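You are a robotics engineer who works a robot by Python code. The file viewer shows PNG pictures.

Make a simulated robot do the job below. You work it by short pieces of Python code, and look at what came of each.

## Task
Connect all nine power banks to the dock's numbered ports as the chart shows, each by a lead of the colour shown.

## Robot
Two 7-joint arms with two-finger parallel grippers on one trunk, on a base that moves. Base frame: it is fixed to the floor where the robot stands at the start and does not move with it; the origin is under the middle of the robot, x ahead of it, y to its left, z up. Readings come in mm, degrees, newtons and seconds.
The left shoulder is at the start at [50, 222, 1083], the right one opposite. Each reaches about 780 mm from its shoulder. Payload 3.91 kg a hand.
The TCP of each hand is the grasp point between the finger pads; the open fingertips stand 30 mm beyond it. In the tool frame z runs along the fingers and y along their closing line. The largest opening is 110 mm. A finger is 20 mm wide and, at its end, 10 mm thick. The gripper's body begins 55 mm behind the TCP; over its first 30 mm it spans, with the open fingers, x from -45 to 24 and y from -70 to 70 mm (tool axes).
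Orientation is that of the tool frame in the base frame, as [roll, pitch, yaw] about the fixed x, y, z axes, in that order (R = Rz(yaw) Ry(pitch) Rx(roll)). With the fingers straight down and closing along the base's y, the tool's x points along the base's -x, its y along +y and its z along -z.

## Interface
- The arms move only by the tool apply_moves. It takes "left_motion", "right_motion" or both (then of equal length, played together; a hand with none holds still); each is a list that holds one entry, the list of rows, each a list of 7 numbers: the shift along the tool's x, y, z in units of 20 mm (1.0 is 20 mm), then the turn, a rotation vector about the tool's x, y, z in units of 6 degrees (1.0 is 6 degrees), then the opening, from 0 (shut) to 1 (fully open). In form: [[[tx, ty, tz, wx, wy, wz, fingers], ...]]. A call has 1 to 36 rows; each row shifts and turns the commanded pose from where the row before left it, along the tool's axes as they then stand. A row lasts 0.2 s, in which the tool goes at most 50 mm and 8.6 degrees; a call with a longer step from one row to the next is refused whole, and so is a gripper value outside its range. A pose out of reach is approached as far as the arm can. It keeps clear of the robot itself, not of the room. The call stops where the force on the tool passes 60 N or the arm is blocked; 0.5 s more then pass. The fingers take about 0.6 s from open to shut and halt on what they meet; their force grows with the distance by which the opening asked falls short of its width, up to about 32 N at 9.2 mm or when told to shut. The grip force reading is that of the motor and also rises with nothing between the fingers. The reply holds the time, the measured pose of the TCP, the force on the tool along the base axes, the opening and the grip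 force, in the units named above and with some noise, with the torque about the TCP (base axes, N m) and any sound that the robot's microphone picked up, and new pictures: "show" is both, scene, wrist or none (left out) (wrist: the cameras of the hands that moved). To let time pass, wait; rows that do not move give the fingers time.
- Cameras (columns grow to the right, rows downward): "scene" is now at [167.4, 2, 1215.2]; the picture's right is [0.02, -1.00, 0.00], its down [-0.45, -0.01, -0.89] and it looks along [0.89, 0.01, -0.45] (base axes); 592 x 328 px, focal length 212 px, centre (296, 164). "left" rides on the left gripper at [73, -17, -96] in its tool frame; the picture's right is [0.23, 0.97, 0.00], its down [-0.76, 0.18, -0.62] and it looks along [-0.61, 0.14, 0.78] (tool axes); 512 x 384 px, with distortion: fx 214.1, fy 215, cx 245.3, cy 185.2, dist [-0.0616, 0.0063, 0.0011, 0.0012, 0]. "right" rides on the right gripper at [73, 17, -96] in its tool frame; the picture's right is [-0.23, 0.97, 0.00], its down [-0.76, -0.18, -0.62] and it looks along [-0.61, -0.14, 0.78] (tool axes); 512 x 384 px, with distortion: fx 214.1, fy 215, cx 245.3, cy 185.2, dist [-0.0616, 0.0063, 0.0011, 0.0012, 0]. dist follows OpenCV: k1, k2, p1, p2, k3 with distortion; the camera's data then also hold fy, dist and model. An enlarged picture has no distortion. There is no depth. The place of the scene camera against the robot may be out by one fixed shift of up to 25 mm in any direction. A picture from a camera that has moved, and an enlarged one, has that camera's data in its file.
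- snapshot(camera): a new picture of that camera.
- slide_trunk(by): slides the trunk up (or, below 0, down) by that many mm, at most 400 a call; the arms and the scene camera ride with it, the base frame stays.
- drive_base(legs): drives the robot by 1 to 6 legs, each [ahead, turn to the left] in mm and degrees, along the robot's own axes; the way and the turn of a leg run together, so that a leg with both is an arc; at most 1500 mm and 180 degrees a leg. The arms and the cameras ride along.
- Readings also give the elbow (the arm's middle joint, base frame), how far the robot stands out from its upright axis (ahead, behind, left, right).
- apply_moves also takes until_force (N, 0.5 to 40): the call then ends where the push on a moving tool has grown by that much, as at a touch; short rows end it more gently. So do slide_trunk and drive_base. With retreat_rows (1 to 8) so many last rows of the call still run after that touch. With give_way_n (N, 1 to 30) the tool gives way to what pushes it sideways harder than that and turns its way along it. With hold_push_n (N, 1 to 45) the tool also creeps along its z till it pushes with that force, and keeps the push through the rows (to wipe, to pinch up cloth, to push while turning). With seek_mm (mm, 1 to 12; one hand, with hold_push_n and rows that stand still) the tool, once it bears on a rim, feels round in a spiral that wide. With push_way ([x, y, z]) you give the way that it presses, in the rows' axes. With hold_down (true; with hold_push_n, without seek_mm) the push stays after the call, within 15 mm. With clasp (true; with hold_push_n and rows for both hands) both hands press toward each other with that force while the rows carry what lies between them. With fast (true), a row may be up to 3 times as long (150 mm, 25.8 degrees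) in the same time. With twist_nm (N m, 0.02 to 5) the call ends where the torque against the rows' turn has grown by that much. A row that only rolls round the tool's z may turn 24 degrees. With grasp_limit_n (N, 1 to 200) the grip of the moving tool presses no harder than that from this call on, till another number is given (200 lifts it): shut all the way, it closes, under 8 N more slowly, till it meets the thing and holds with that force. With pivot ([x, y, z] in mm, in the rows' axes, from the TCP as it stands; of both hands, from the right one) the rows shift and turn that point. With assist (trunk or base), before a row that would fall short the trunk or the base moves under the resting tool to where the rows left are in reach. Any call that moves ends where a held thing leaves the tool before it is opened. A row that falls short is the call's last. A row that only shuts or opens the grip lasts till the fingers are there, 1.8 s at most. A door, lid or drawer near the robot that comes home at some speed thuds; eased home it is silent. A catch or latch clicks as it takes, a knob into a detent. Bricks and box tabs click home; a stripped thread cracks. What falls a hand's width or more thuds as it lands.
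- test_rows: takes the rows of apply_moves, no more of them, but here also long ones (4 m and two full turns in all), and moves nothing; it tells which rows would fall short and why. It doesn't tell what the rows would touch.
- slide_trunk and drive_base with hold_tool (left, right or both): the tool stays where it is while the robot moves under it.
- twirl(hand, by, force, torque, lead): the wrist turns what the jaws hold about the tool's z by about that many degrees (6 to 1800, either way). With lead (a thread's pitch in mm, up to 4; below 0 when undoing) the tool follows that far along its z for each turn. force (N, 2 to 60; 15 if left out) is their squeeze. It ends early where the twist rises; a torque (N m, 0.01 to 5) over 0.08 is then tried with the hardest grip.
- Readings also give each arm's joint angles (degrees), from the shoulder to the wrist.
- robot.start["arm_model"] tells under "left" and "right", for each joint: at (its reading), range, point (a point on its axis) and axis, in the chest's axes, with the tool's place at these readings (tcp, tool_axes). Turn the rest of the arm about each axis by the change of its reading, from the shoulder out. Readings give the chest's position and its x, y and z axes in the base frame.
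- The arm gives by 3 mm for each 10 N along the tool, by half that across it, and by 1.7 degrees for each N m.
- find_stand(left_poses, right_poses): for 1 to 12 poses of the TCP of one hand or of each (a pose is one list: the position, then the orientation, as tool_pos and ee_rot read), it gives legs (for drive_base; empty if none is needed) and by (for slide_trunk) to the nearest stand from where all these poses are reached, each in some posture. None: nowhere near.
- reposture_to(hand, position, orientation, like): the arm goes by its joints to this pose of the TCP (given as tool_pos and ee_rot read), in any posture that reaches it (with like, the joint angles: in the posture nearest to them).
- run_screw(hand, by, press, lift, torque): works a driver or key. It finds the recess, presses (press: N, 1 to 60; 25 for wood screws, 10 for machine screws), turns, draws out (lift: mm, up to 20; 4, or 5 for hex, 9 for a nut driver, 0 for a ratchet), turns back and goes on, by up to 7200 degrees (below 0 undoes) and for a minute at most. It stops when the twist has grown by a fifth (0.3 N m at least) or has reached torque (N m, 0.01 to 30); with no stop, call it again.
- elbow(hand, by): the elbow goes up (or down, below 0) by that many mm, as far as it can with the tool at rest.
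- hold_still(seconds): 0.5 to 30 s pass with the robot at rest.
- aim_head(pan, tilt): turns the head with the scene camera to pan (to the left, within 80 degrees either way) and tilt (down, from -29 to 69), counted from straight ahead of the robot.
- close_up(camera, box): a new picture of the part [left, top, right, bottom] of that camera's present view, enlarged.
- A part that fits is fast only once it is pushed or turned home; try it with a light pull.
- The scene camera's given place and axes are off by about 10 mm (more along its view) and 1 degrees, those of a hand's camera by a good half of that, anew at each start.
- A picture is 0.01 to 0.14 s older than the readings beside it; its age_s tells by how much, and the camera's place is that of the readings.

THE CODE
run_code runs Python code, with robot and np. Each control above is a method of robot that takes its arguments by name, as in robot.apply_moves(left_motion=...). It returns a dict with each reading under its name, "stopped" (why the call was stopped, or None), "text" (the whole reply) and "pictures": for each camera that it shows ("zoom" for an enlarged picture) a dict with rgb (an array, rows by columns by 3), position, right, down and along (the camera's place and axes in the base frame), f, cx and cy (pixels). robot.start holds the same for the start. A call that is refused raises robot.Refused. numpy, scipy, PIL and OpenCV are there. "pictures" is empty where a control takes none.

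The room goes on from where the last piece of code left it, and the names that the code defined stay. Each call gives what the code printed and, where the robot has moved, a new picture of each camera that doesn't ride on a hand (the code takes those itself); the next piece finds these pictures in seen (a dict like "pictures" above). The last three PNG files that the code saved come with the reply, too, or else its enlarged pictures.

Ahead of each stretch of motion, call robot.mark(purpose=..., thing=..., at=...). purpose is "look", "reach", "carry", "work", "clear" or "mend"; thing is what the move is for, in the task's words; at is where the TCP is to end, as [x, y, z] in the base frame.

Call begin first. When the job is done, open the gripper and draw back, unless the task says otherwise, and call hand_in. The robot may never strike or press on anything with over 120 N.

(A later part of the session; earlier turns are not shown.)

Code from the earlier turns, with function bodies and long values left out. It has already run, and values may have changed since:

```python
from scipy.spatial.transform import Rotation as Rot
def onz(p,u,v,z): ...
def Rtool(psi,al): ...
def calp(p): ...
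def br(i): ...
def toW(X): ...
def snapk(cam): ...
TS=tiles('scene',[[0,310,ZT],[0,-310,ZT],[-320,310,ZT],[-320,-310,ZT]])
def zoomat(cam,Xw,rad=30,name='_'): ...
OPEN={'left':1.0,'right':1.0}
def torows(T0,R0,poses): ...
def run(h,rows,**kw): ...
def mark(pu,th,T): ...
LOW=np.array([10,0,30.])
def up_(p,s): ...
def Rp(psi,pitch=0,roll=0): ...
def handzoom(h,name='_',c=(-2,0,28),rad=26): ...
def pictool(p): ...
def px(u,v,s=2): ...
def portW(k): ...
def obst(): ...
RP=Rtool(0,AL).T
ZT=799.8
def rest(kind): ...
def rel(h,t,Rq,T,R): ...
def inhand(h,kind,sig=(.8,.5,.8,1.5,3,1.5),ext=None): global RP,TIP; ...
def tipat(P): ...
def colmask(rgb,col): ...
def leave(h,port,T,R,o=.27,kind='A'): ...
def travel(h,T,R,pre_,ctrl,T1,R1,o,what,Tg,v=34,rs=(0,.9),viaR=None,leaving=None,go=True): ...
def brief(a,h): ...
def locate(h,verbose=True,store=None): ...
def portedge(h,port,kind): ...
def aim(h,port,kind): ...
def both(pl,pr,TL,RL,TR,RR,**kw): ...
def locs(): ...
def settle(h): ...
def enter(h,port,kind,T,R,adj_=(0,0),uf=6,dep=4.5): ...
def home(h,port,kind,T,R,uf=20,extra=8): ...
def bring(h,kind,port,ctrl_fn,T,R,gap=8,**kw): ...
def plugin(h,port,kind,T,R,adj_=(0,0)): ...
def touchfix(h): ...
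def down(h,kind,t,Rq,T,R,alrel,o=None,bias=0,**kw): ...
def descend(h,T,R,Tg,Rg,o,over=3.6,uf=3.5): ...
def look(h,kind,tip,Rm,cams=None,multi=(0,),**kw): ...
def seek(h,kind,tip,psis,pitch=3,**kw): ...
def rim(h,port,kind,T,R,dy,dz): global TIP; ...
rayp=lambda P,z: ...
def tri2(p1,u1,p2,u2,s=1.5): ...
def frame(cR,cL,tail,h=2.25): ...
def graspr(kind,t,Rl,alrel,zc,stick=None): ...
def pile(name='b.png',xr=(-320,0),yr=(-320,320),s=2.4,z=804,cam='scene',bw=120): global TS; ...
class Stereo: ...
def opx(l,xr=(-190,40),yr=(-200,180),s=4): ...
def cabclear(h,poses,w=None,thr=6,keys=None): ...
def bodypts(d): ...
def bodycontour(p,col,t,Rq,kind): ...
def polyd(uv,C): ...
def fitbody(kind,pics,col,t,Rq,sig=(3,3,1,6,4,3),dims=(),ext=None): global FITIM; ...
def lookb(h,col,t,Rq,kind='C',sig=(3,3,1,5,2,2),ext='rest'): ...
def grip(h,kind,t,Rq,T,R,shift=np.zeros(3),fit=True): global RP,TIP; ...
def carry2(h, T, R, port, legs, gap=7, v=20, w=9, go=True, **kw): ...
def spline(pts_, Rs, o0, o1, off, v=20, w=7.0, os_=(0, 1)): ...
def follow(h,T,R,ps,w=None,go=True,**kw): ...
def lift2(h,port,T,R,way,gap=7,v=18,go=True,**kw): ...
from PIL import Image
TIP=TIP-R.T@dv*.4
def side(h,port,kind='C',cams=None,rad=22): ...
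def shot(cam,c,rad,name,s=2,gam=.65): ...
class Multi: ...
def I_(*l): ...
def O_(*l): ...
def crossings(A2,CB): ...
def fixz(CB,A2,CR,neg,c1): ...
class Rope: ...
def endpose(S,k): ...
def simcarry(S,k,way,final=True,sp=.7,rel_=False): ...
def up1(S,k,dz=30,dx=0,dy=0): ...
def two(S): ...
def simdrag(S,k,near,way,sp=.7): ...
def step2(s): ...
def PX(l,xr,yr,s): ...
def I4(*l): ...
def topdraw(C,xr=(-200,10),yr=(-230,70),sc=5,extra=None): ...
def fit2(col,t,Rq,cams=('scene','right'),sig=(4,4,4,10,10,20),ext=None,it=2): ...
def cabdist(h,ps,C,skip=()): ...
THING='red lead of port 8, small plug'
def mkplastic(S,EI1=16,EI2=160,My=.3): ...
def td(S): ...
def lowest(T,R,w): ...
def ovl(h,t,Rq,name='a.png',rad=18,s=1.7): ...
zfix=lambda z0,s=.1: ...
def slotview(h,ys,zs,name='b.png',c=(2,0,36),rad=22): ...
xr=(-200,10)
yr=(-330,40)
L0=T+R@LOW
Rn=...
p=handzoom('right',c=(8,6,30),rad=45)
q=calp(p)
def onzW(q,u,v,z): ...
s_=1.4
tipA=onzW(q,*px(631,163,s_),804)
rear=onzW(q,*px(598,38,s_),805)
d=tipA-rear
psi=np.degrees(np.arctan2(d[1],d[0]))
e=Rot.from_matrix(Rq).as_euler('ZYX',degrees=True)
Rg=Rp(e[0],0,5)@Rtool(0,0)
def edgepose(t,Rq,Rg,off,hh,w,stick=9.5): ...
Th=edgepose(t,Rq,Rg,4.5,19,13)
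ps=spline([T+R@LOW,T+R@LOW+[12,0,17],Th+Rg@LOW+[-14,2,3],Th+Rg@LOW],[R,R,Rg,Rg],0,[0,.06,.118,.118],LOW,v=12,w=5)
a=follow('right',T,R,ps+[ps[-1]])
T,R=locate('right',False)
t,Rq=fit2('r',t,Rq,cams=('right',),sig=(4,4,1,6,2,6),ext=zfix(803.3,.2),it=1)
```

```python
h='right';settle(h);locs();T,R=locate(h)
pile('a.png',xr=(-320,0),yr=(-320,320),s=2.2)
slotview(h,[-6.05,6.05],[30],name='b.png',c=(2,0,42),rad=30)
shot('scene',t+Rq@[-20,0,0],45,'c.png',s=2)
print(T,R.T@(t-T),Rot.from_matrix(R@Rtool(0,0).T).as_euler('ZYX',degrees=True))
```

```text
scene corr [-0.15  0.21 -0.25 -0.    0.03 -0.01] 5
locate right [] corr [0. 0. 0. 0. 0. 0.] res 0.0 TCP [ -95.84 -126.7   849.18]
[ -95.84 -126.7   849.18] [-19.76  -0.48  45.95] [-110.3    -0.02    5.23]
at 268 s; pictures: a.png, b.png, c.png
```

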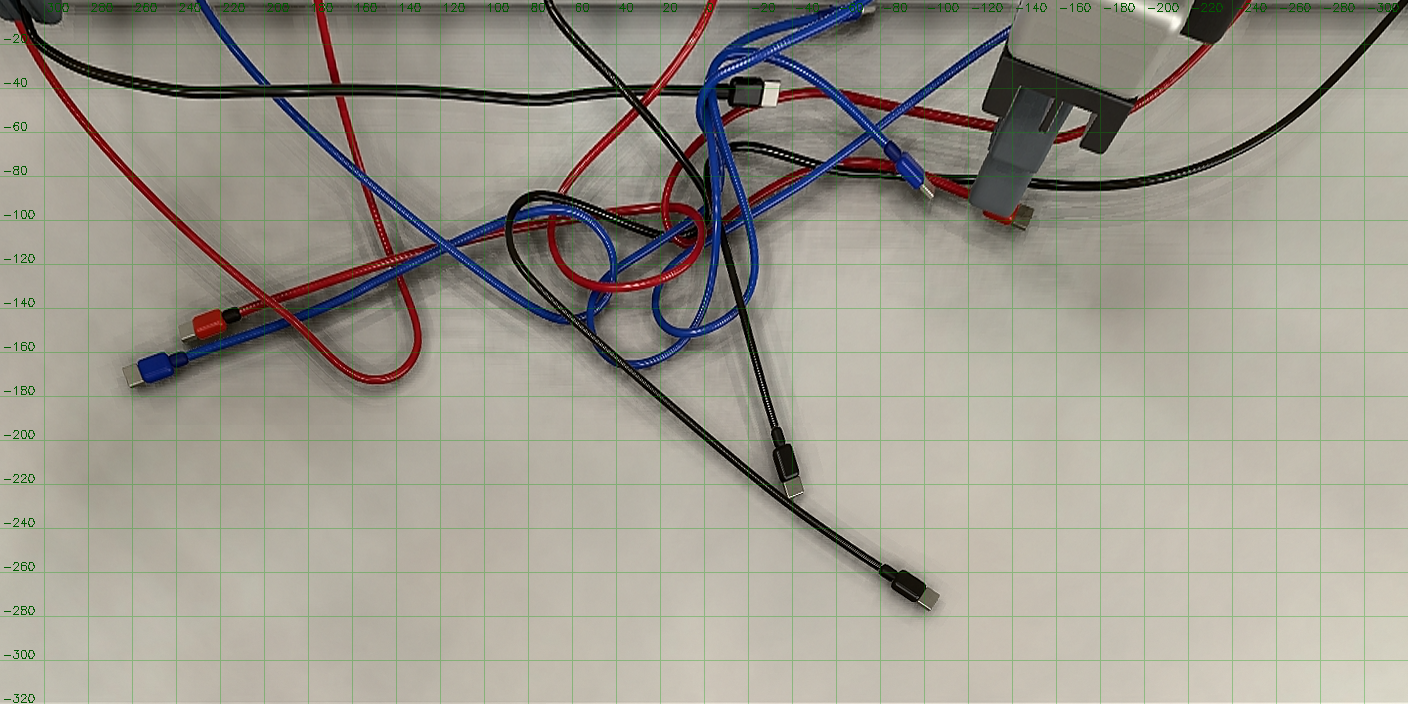

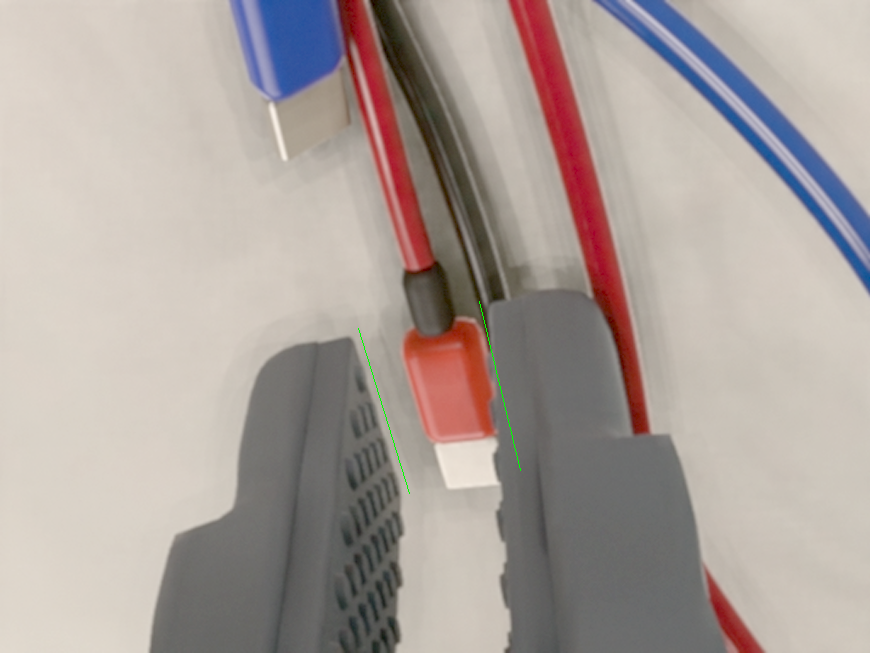

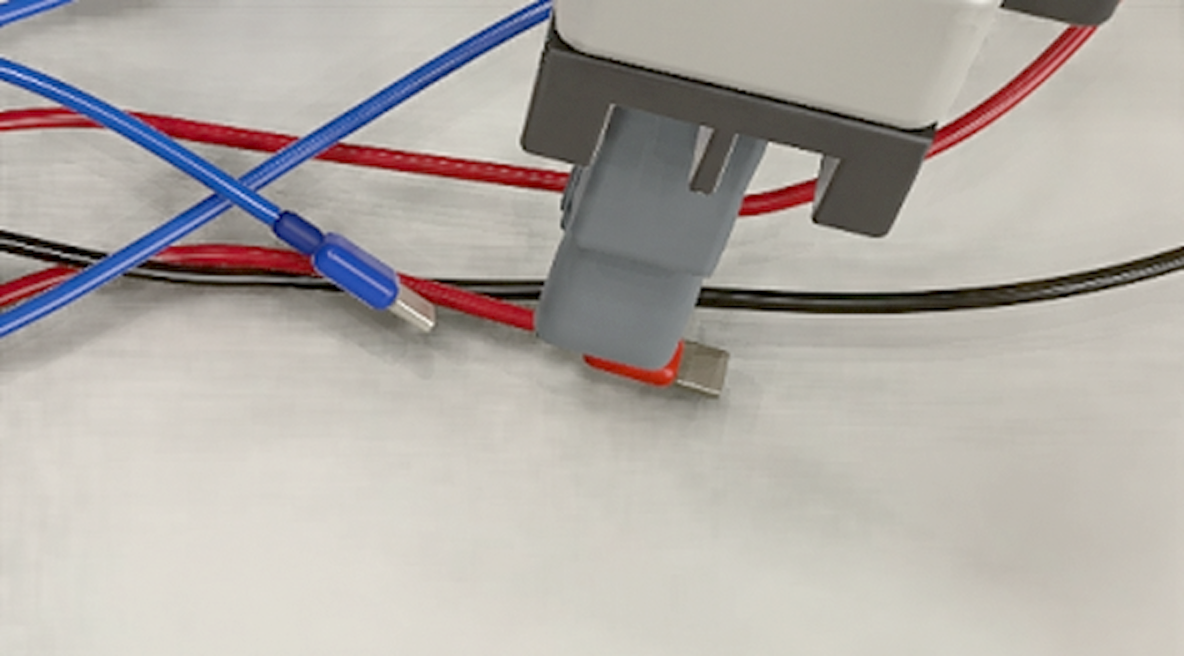

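```python
T1=T+R@[0,-.8,9]
mark('reach',"port 8's red lead, small plug",T+R@[0,-.8,16])
a=run(h,torows(T,R,[(T+R@[0,-.8,3],R,OPEN[h]),(T+R@[0,-.8,6.5],R,OPEN[h]),(T1,R,OPEN[h])]),until_force=3.5);settle(h)
locs();T,R=locate(h)
t,Rq=fit2('r',t,Rq,cams=('right',),sig=(2,2,.7,5,4,8));rel(h,t,Rq,T,R)
print(R.T@(t-T),R.T@(t+Rq@[-14,0,0]-T),R.T@(t+Rq@[-21,0,0]-T),Rot.from_matrix(Rq).as_euler('ZYX',degrees=True))
slotview(h,[-6.05,6.05],[30],name='b.png',c=(2,0,36),rad=24)
shot('scene',t+Rq@[-20,0,0],35,'c.png',s=2)
```

```text
right t=268.4 TCP [ -95.7 -126.7  841.1] psi -110.4 al 0.0 roll 5.1 F [-0.2 -0.8 -0.5] grip 12.1 0.0 q [86, 29, -108, 82, -97, 69, -13] | 
scene corr [-0.08  0.04  0.01 -0.    0.   -0.02] 4
locate right [] corr [0. 0. 0. 0. 0. 0.] res 0.0 TCP [ -96.92 -126.89  840.54]
body fit tip [-100.63 -148.28  802.54] [-109.52    4.29    6.3 ] {} rms 0.64
body fit tip [-100.86 -148.76  802.05] [-109.51    2.75    6.08] {} rms 0.60
low corner in plug frame [-32.32  -0.01   7.13] front corner [-12.35  -0.19   8.08] low z 810.7 rel [-0.52 -2.72 -0.91]
[-21.95   0.44  38.65] [-7.96  0.3  37.99] [-0.97  0.23 37.65] [-109.51    2.75    6.08]
at 269 s; pictures: scene, a.png, b.png, c.png
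```

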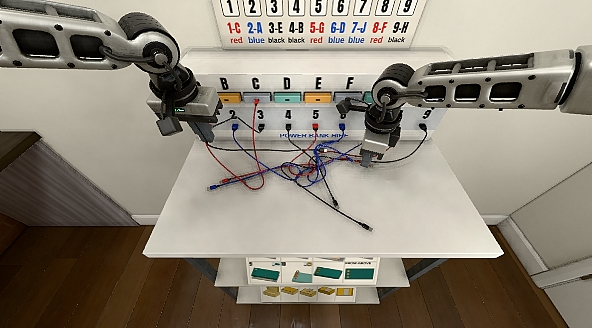

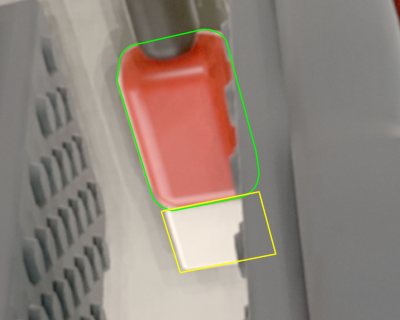

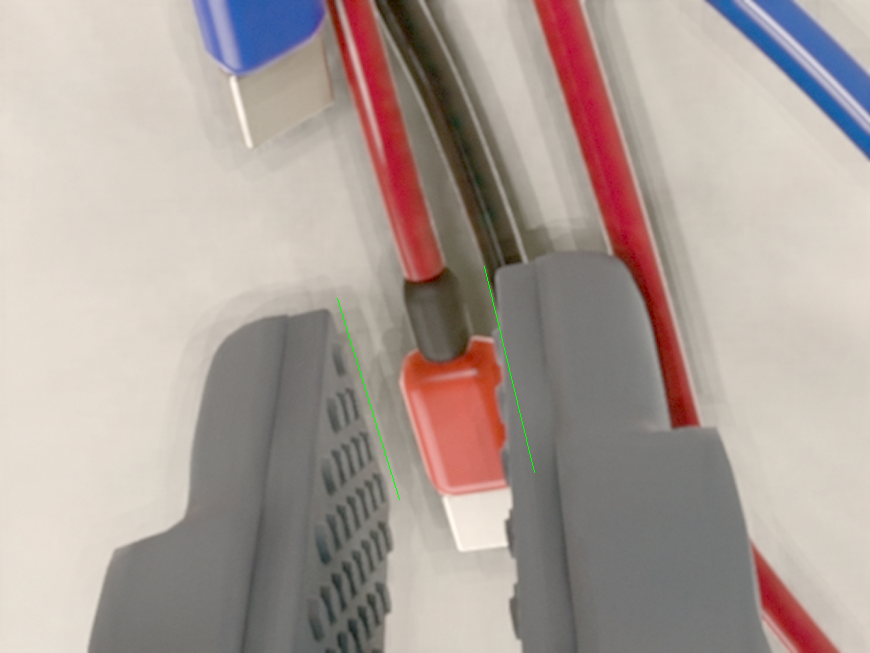

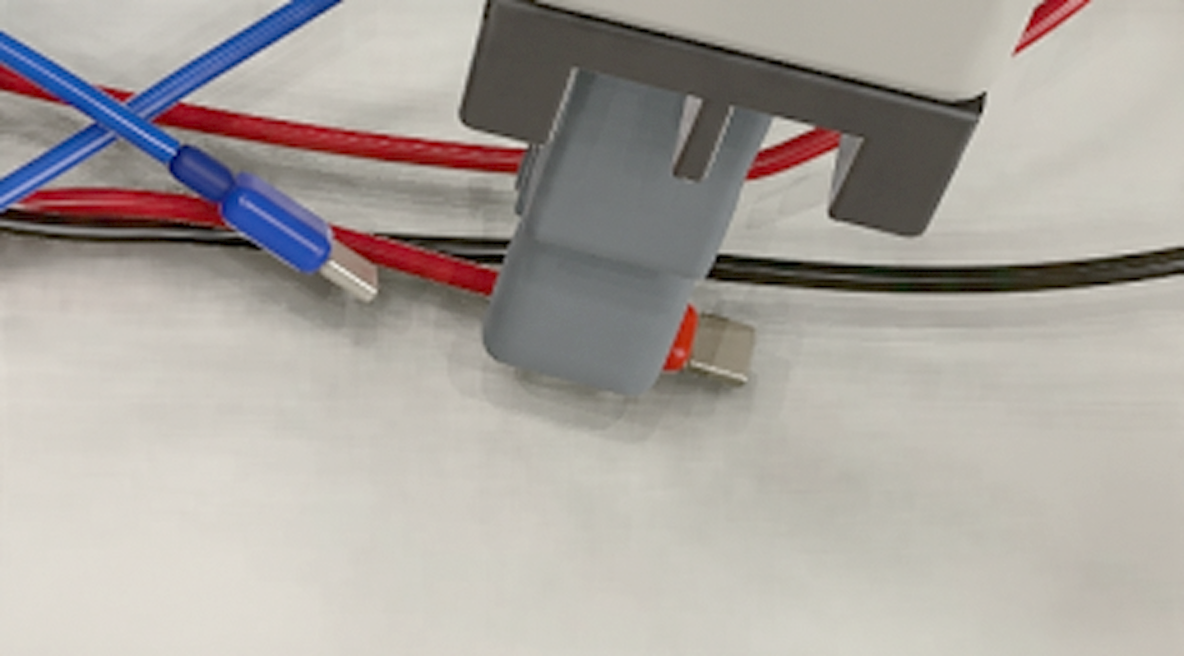

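```python
ps=[(T+R@[-1.0,0,2.5],R,OPEN[h]),(T+R@[-1.5,0,5],R,OPEN[h]),(T+R@[-1.5,0,7],R,OPEN[h]),(T+R@[-1.5,0,8.3],R,OPEN[h]),(T+R@[-1.5,0,9.3],R,OPEN[h])]
a=run(h,torows(T,R,ps),until_force=3.0);settle(h)
locs();T,R=locate(h)
t,Rq=fit2('r',t+[0,0,.7],Rq,cams=('right',),sig=(2,2,.7,5,4,8),ext=rest('C'));rel(h,t,Rq,T,R)
print(R.T@(t-T),R.T@(t+Rq@[-14,0,0]-T),R.T@(t+Rq@[-21,0,0]-T),Rot.from_matrix(Rq).as_euler('ZYX',degrees=True))
slotview(h,[-6.05,6.05],[30],name='b.png',c=(2,0,30),rad=24)
shot('scene',t+Rq@[-20,0,0],35,'c.png',s=2)
```

```text
right t=270.4 TCP [ -94.9 -127.9  833.1] psi -110.4 al -0.0 roll 5.2 F [-0.1 -0.6  0.3] grip 12.1 0.1 q [85, 29, -108, 82, -97, 68, -14] | stopped in row 5 (right hand): the force on the tool changed by as muc
scene corr [-0.03  0.17 -0.1  -0.    0.   -0.02] 4
locate right [] corr [0. 0. 0. 0. 0. 0.] res 0.0 TCP [ -96.63 -129.71  832.28]
body fit tip [-100.26 -147.95  802.28] [-111.19    4.28    3.07] {} rms 0.58
body fit tip [-100.29 -147.97  802.24] [-111.2     4.36    2.69] {} rms 0.55
low corner in plug frame [-28.34  -0.7   -1.95] front corner [-8.4  -0.33 -0.46] low z 802.4 rel [ 1.06 -4.26  2.46]
[-18.41   0.17  30.17] [-4.46  0.47 29.14] [ 2.52  0.62 28.63] [-111.2     4.36    2.69]
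at 270 s; pictures: scene, a.png, b.png, c.png
```

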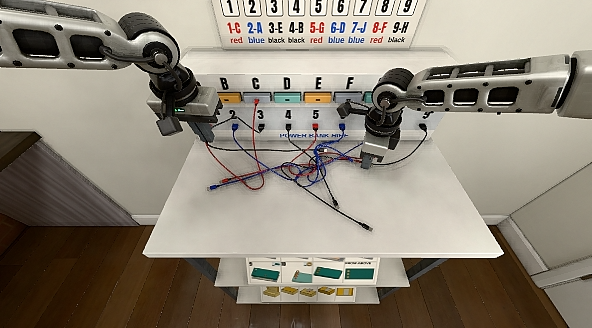

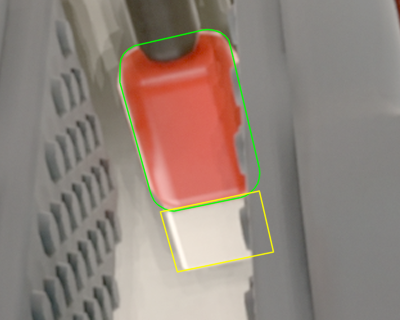

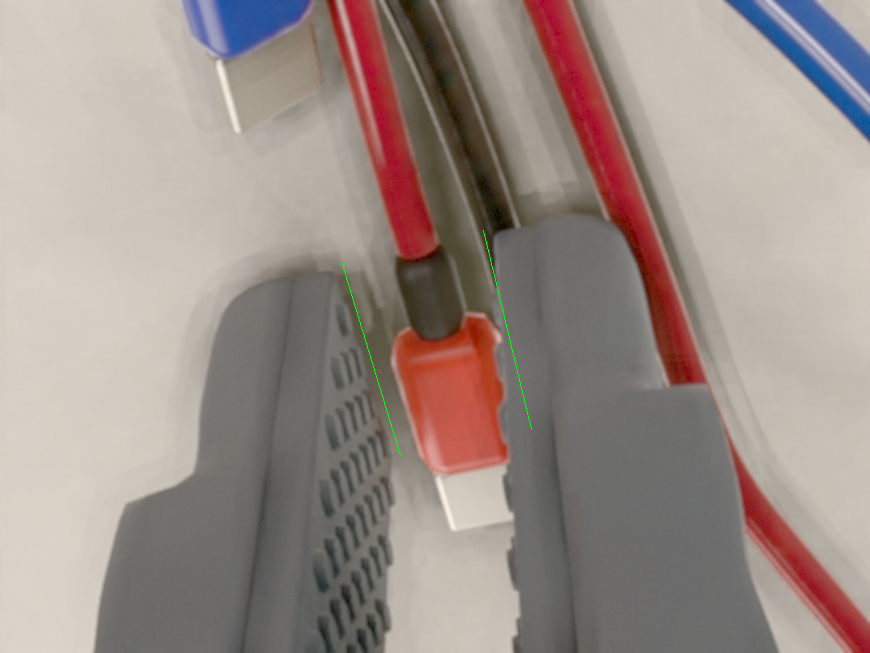

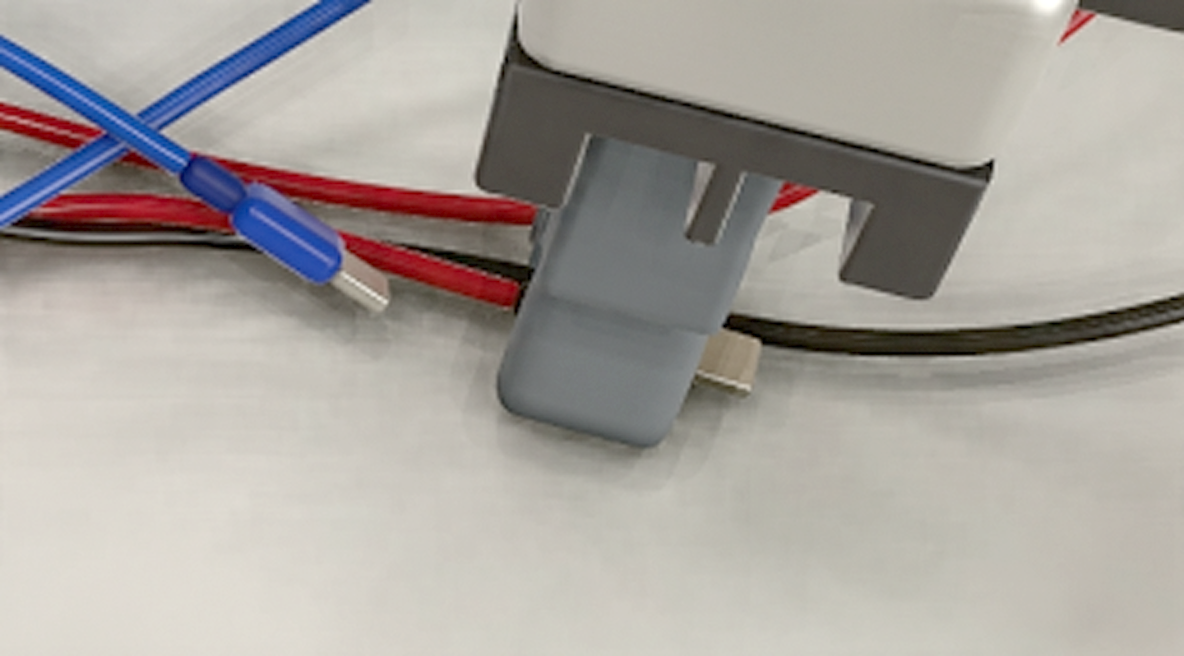

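```python
THING="port 8's red lead"
T,R=grip(h,'C',t,Rq,T,R)
print(TIP,Rot.from_matrix(RP.T@Rtool(0,0).T).as_euler('ZYX',degrees=True))
slotview(h,[-4.15,4.15],[30],name='b.png',c=(2,0,30),rad=24)
shot('scene',T+R@TIP+Rq@[-20,0,0],35,'c.png',s=2)
```

```text
right t=270.9 TCP [ -95.1 -128.   833.2] psi -110.4 al -0.0 roll 5.2 F [-0.9 -0.3  0.4] grip 8.3 32.1 q [85, 29, -108, 82, -97, 68, -14] | 
fit C tip [-100.65 -148.04  802.45] psi,pitch(down+),roll [-109.97    3.15    5.18] centre z 803.20 good 11/11 {}
low corner in plug frame [-28.5    0.06  -1.52] front corner [-8.53  0.03 -0.43] low z 802.5 rel [-0.09 -3.12  0.06]
[-18.54  -0.02  30.03] [-0.09 -3.12  0.06]
at 271 s; pictures: scene, a.png, b.png, c.png
```

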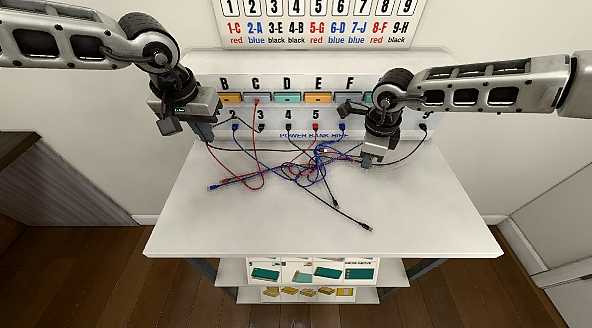

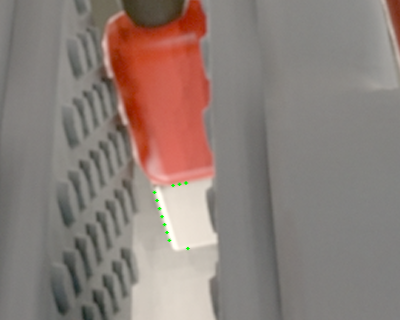

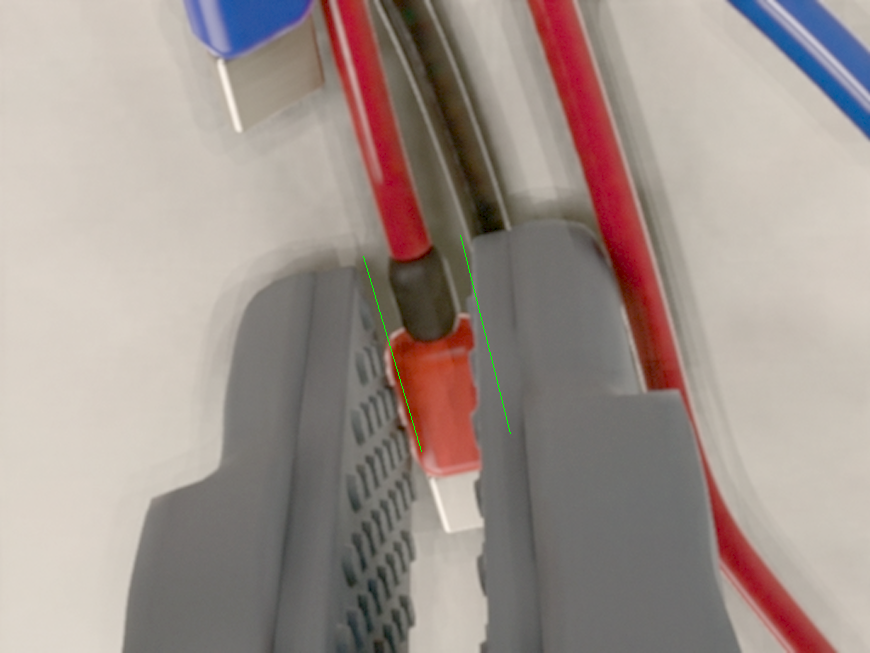

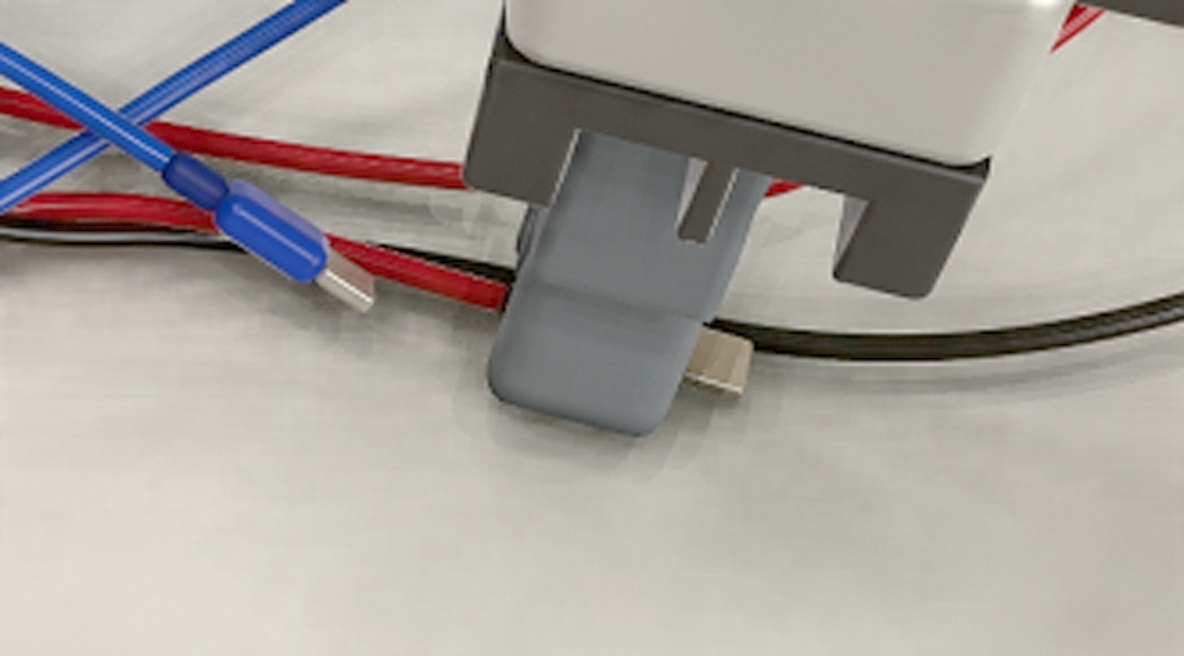

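```python
tp=T+R@TIP
way=[(tp+[-3,-16,14],Rtool(-106,0)),(np.array([-100,-183,850.]),Rtool(-85,0)),(np.array([-72,-150,905.]),Rtool(-45,-1)),(np.array([-42,-92,941.]),Rtool(-10,-3))]
P=portW('F');T1,R1=tipat(P+[-8,0,0]);print(P,T1)
pts_=[tp]+[w_[0] for w_ in way]+[P+[-8,0,0]];Rs=[R]+[w_[1] for w_ in way]+[R1]
PS=spline(pts_,Rs,0,0,TIP,16);print(len(PS));
for p_ in PS: print(p_[0]+p_[1]@TIP)
follow(h,T,R,PS,9,go=False)
```

```text
[-16.02 -71.89 944.83] [-44.17 -71.87 973.81]
18
[-102.46 -155.75  808.41]
[-103.64 -163.53  815.82]
[-103.33 -170.67  824.81]
[-102.28 -177.88  835.18]
[-100.65 -182.58  846.2 ]
[ -98.3  -182.24  857.16]
[ -94.06 -178.35  868.35]
[ -88.3  -171.74  879.53]
[ -81.68 -163.33  890.36]
[ -74.98 -154.23  900.51]
[ -68.87 -144.95  909.94]
[ -63.13 -133.42  919.34]
[ -57.37 -120.69  927.89]
[ -51.37 -108.09  934.79]
[-45.05 -96.71 939.55]
[-38.27 -87.08 942.26]
[-30.77 -78.76 943.96]
[-24.02 -71.89 944.83]
clearance {('fing', 'table'): (8.7, 0)} of 18
at 271 s; pictures: scene
```

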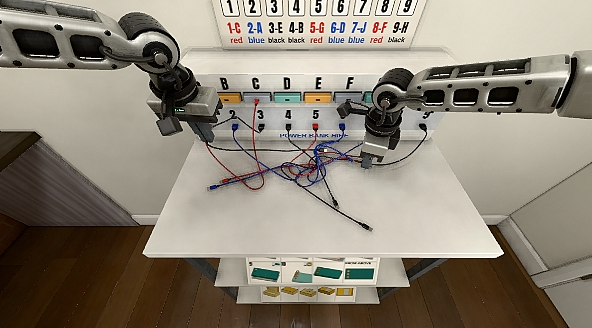

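```python
mark('carry',"port 8's red lead to bank F",T1)
a=run(h,torows(T,R,PS[:8]));settle(h);locs();T,R=locate(h)
pile('a.png',xr=(-320,0),yr=(-320,320),s=2.2)
shot('scene',T+R@TIP+[0,40,-25],110,'c.png',s=2)
Image.fromarray(br(up_(snapk(h),2))).save('b.png')
```

```text
right t=272.9 TCP [ -95.2 -153.3  908.6] psi -64.4 al -0.9 roll -0.3 F [ 0.3  1.4 -0.6] grip 8.3 32.5 q [91, 34, -102, 82, -87, 78, -68] | 
scene corr [-0.02  0.1   0.05 -0.    0.   -0.  ] 6
locate right [] corr [0. 0. 0. 0. 0. 0.] res 0.0 TCP [ -95.26 -154.56  908.61]
at 274 s; pictures: scene, a.png, c.png, b.png
```

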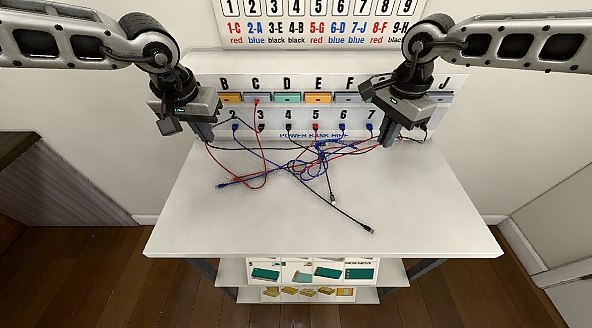

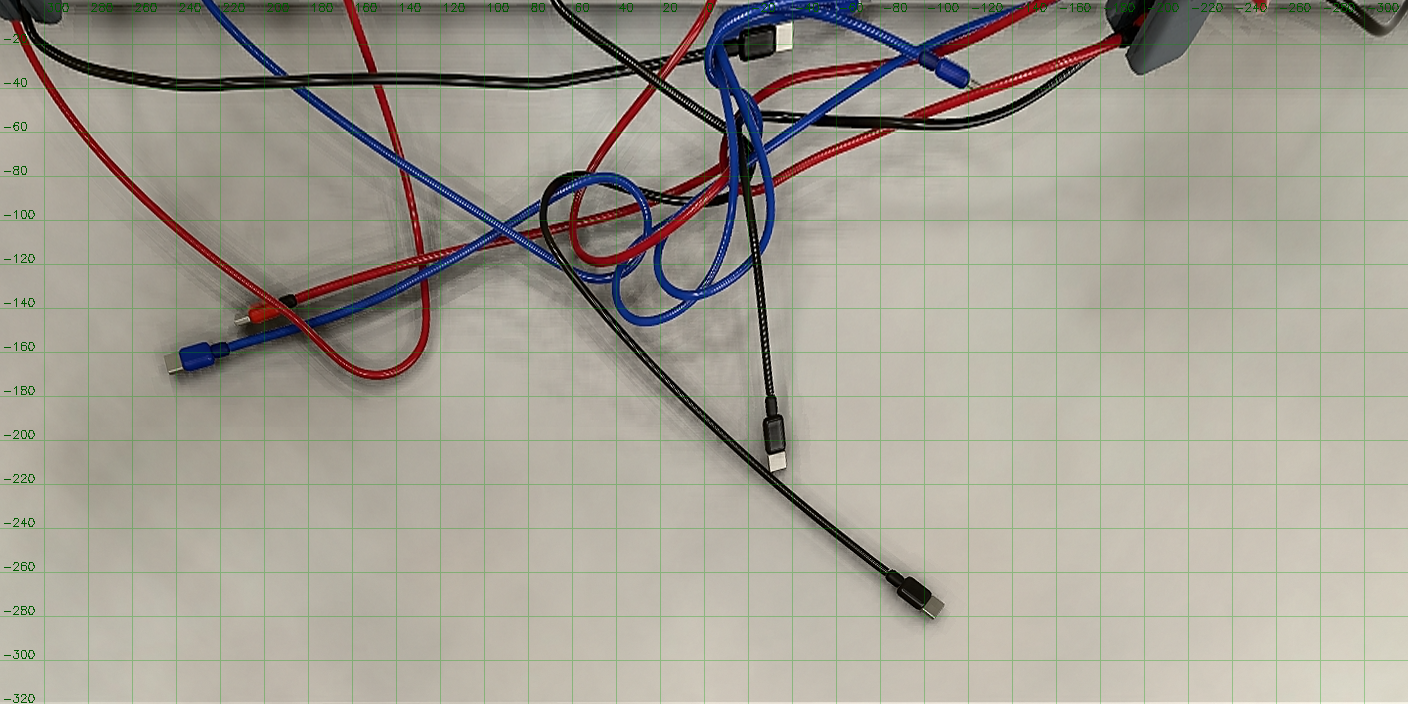

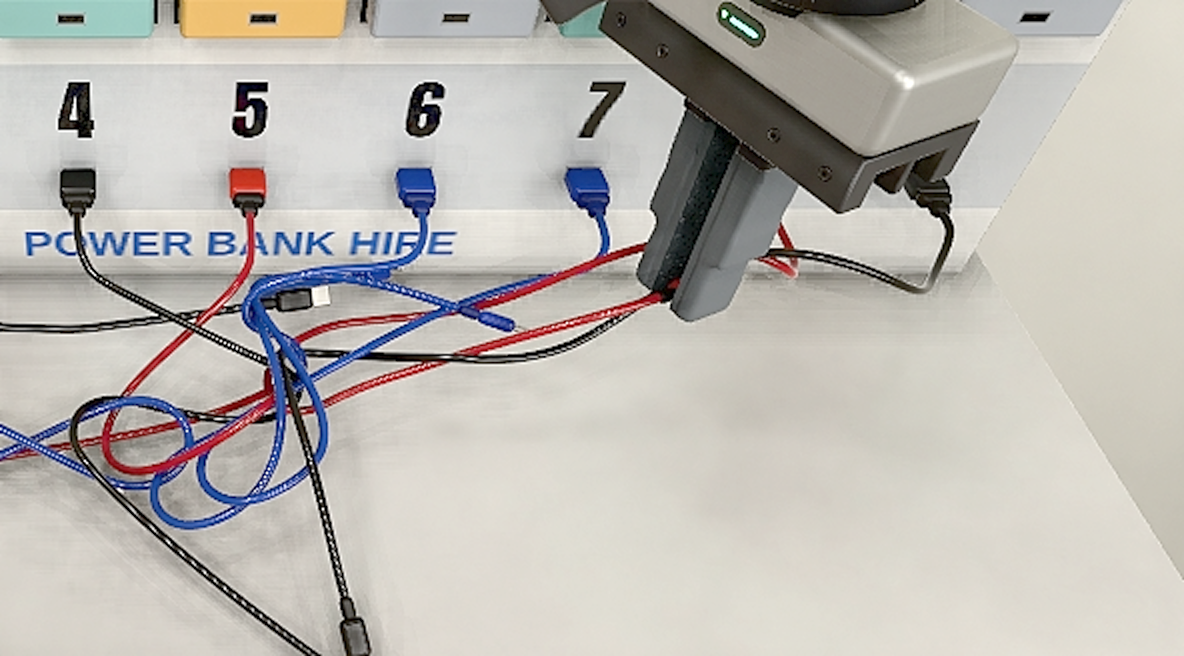

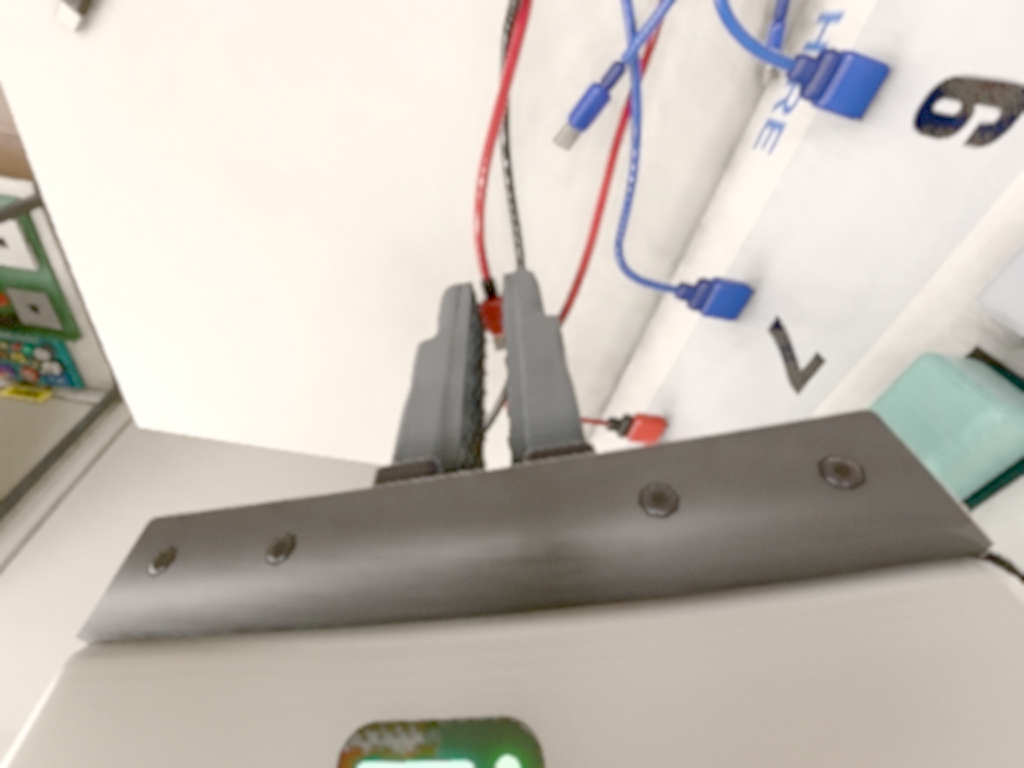

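```python
T,R=inhand(h,'C');print(TIP)
slotview(h,[-4.15,4.15],[30],name='b.png',c=(2,0,34),rad=40)
shot('scene',T+R@TIP+[0,10,-5],50,'c.png',s=2)
shot('left',T+R@TIP+[0,40,-25],110,'a.png',s=2)
```

```text
fit C tip [ -87.46 -170.89  878.27] psi,pitch(down+),roll [-64.64   2.28  -0.52] centre z 878.81 good 11/11 {}
low corner in plug frame [-28.56  -0.26  -0.64] front corner [-8.56 -0.23 -0.15] low z 878.8 rel [ 0.08 -1.4   0.14]
[-18.56   0.22  30.06]
at 274 s; pictures: b.png, c.png, a.png
```

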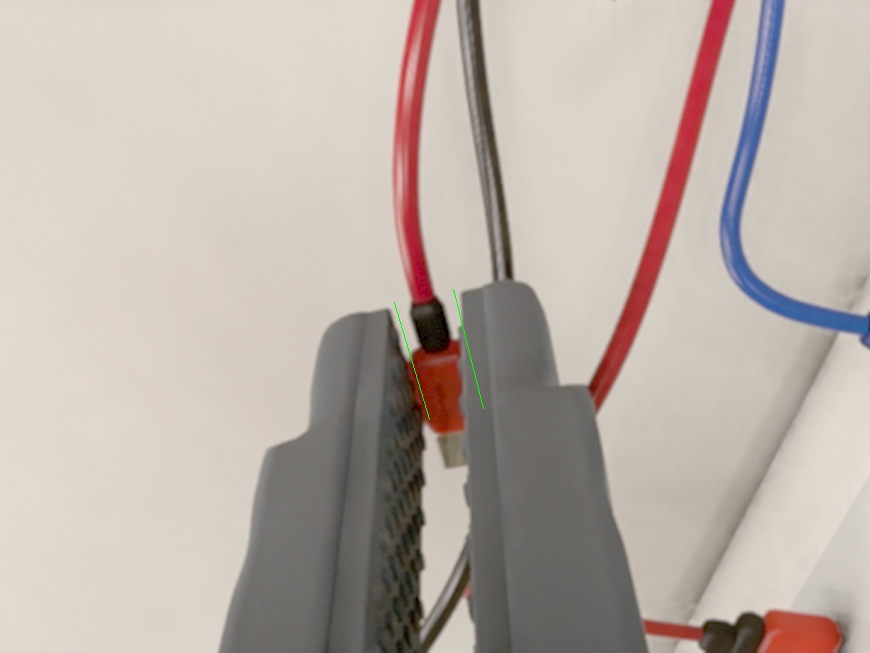

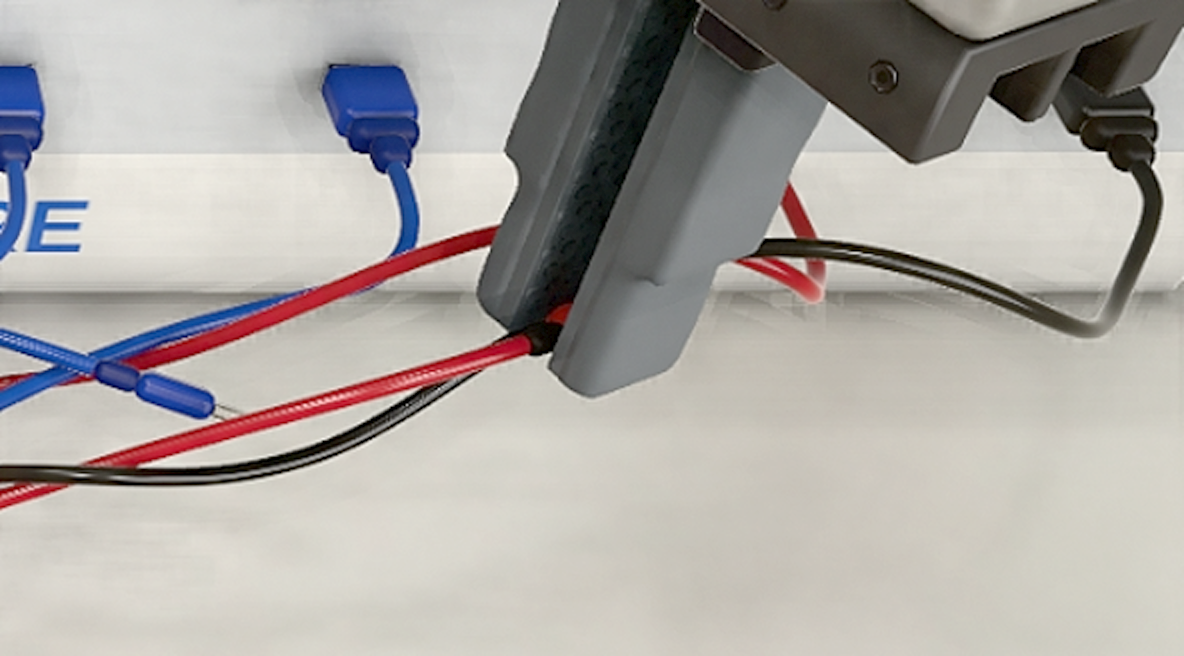

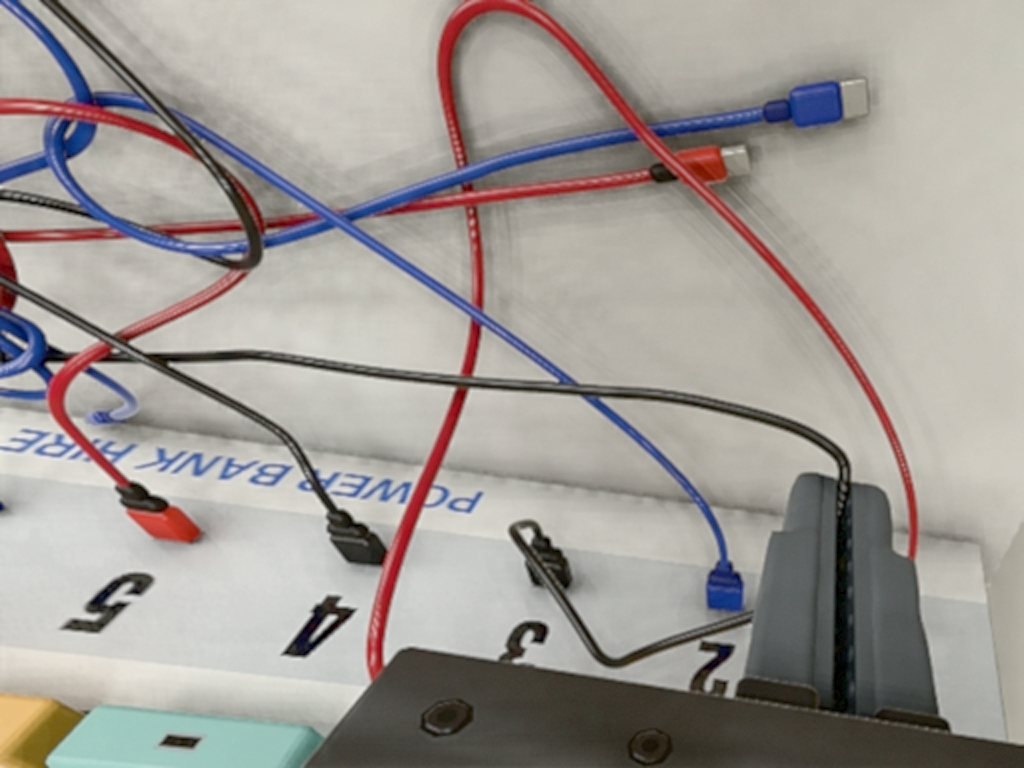

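```python
way=[(np.array([-70,-146,910.]),Rtool(-42,-1)),(np.array([-42,-92,941.]),Rtool(-10,-2))]
a=lift2(h,'F',T,R,way,gap=7,v=16)
T,R=aim(h,'F','C')
locs();shot('scene',[-70,-50,880],130,'c.png',s=2)
```

```text
clearance {} of 10
right t=276.3 TCP [-42.8 -71.5 975.1] psi 0.1 al 1.8 roll 0.0 F [ 0.3 -0.2  0. ] grip 8.4 31.7 q [94, 16, -96, 62, -85, 86, -134] | 
locate right ['D', 'E', 'G', 'H', 'J'] corr [-1.12  0.69 -1.19 -0.01 -0.   -0.02] res 0.9 TCP [-42.93 -71.1  975.21]
Traceback (most recent call last):
  File "code203", line 3, in <module>
    T,R=aim(h,'F','C')
        ~~~^^^^^^^^^^^
  File "code64", line 8, in aim
    ad=portedge(h,port,kind);ST[stkey(p0)]=ST.get(stkey(p0),np.zeros(6))-np.r_[Rc.T@RW@[0,ad[0],ad[1]],0,0,0]
  File "code57", line 28, in portedge
    P=portW(port);p=zoomat(h,P,10);q=calp(p);g=cv2.GaussianBlur(p['rgb'].max(2).astype(np.float32),(0,0),1);w,hh=PS[kind];sg=-1 if h=='right' else 1
                                                                                                                 ~~^^^^^^
TypeError: list indices must be integers or slices, not str
at 276 s; pictures: scene, 2339_zoom.png, 2340_zoom.png, 2343_zoom.png
```

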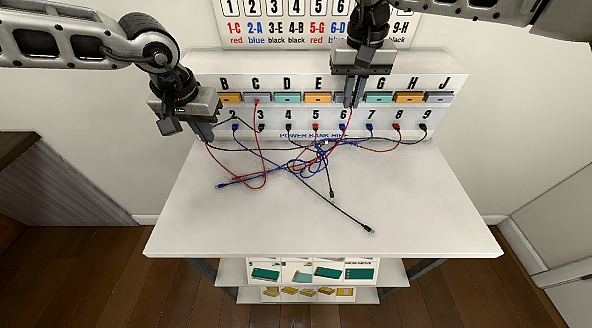

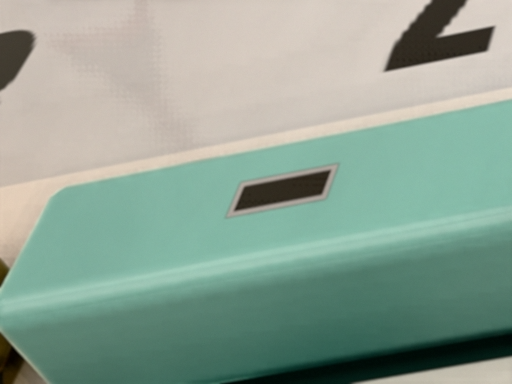

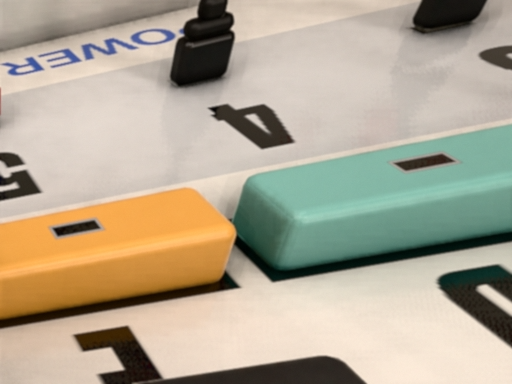

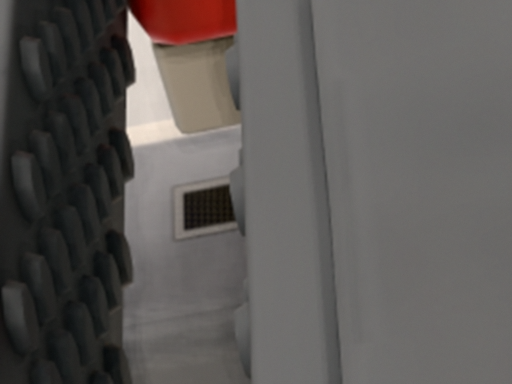

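```python
import linecache,re
PS={'A':(6.52,2.72),'C':(4.65,1.75)}
T,R=aim(h,'F','C');print(TIP)
locs();shot('scene',[-70,-50,880],130,'c.png',s=2)
T,R=pictool(snapk(h))
p=zoomat('scene',T+R@TIP+[-10,0,0],22);Image.fromarray(br(up_(p,1.5))).save('b.png')
```

```text
locate right ['D', 'E', 'G', 'H', 'J'] corr [-1.17  0.7  -1.17 -0.01  0.01 -0.02] res 1.0 TCP [-42.92 -71.12 975.19]
port offset y -0.08 z 0.12 (spread 0.00 1.24)
port offset y -0.00 z 0.04 (spread 0.02 2.60)
fit C tip [-23.57 -71.14 945.61] psi,pitch(down+),roll [-0.18 -0.44 -0.18] centre z 945.50 good 12/12 {}
low corner in plug frame [-28.48   0.02  -0.63] front corner [-8.48  0.08 -0.21] low z 944.8 rel [ 0.19 -1.23  0.21]
tip [-7.55  0.75  0.78] [-0.18 -0.44 -0.18]
[-18.48  -0.11  29.98]
scene corr [-0.02  0.22 -0.13 -0.   -0.   -0.01] 7
at 276 s; pictures: a.png, c.png, b.png
```

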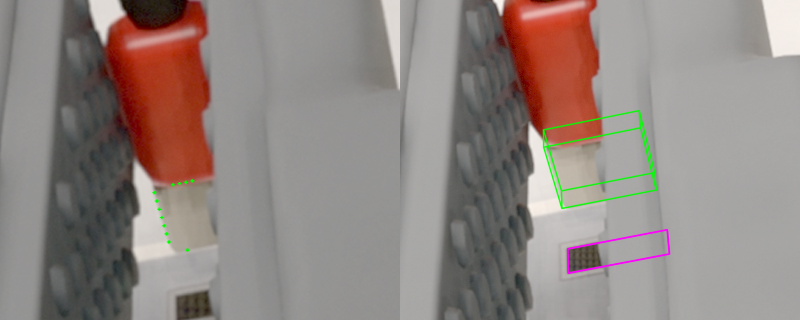

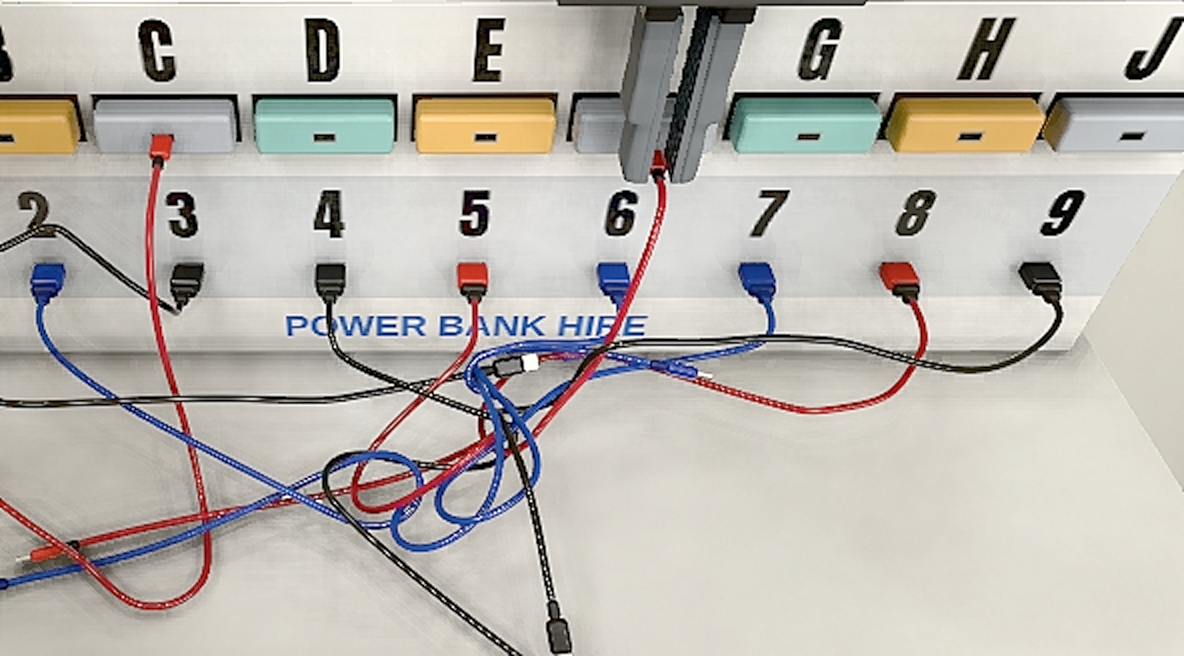

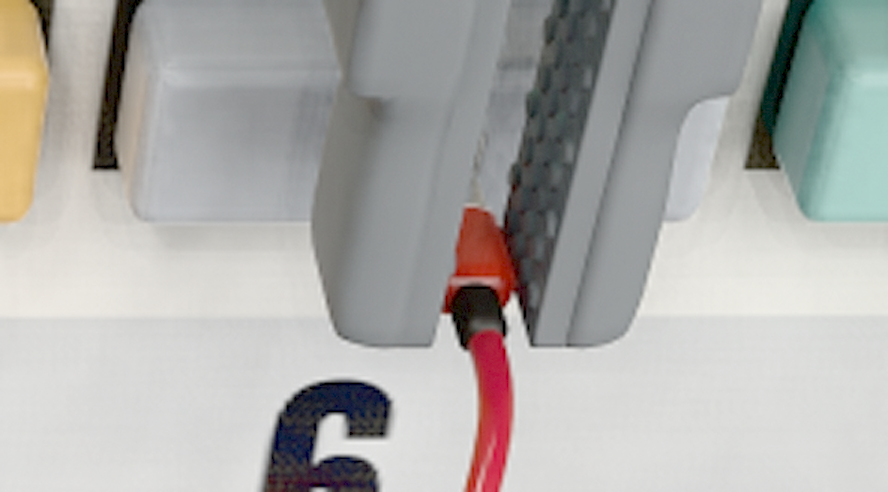

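```python
side(h,'F',cams=('scene',h))
T,R=pictool(snapk(h));t2,R2=fit2('r',T+R@TIP,R@RP,cams=('scene',h),sig=(1,.3,1,.5,2,.5));print(R.T@(t2-T),TIP)
side(h,'F',cams=('scene',h))
```

```text
scene corr [-0.02  0.22 -0.13 -0.   -0.   -0.01] 7
body fit tip [-23.45 -71.48 944.05] [ 0.76  7.29 -0.39] {} rms 1.71
body fit tip [-23.49 -71.35 943.73] [ 1.3   8.92 -0.57] {} rms 1.64
[-18.51  -0.33  31.85] [-18.48  -0.11  29.98]
scene corr [-0.    0.22 -0.13 -0.   -0.   -0.01] 7
at 276 s; pictures: a.png, b.png
```

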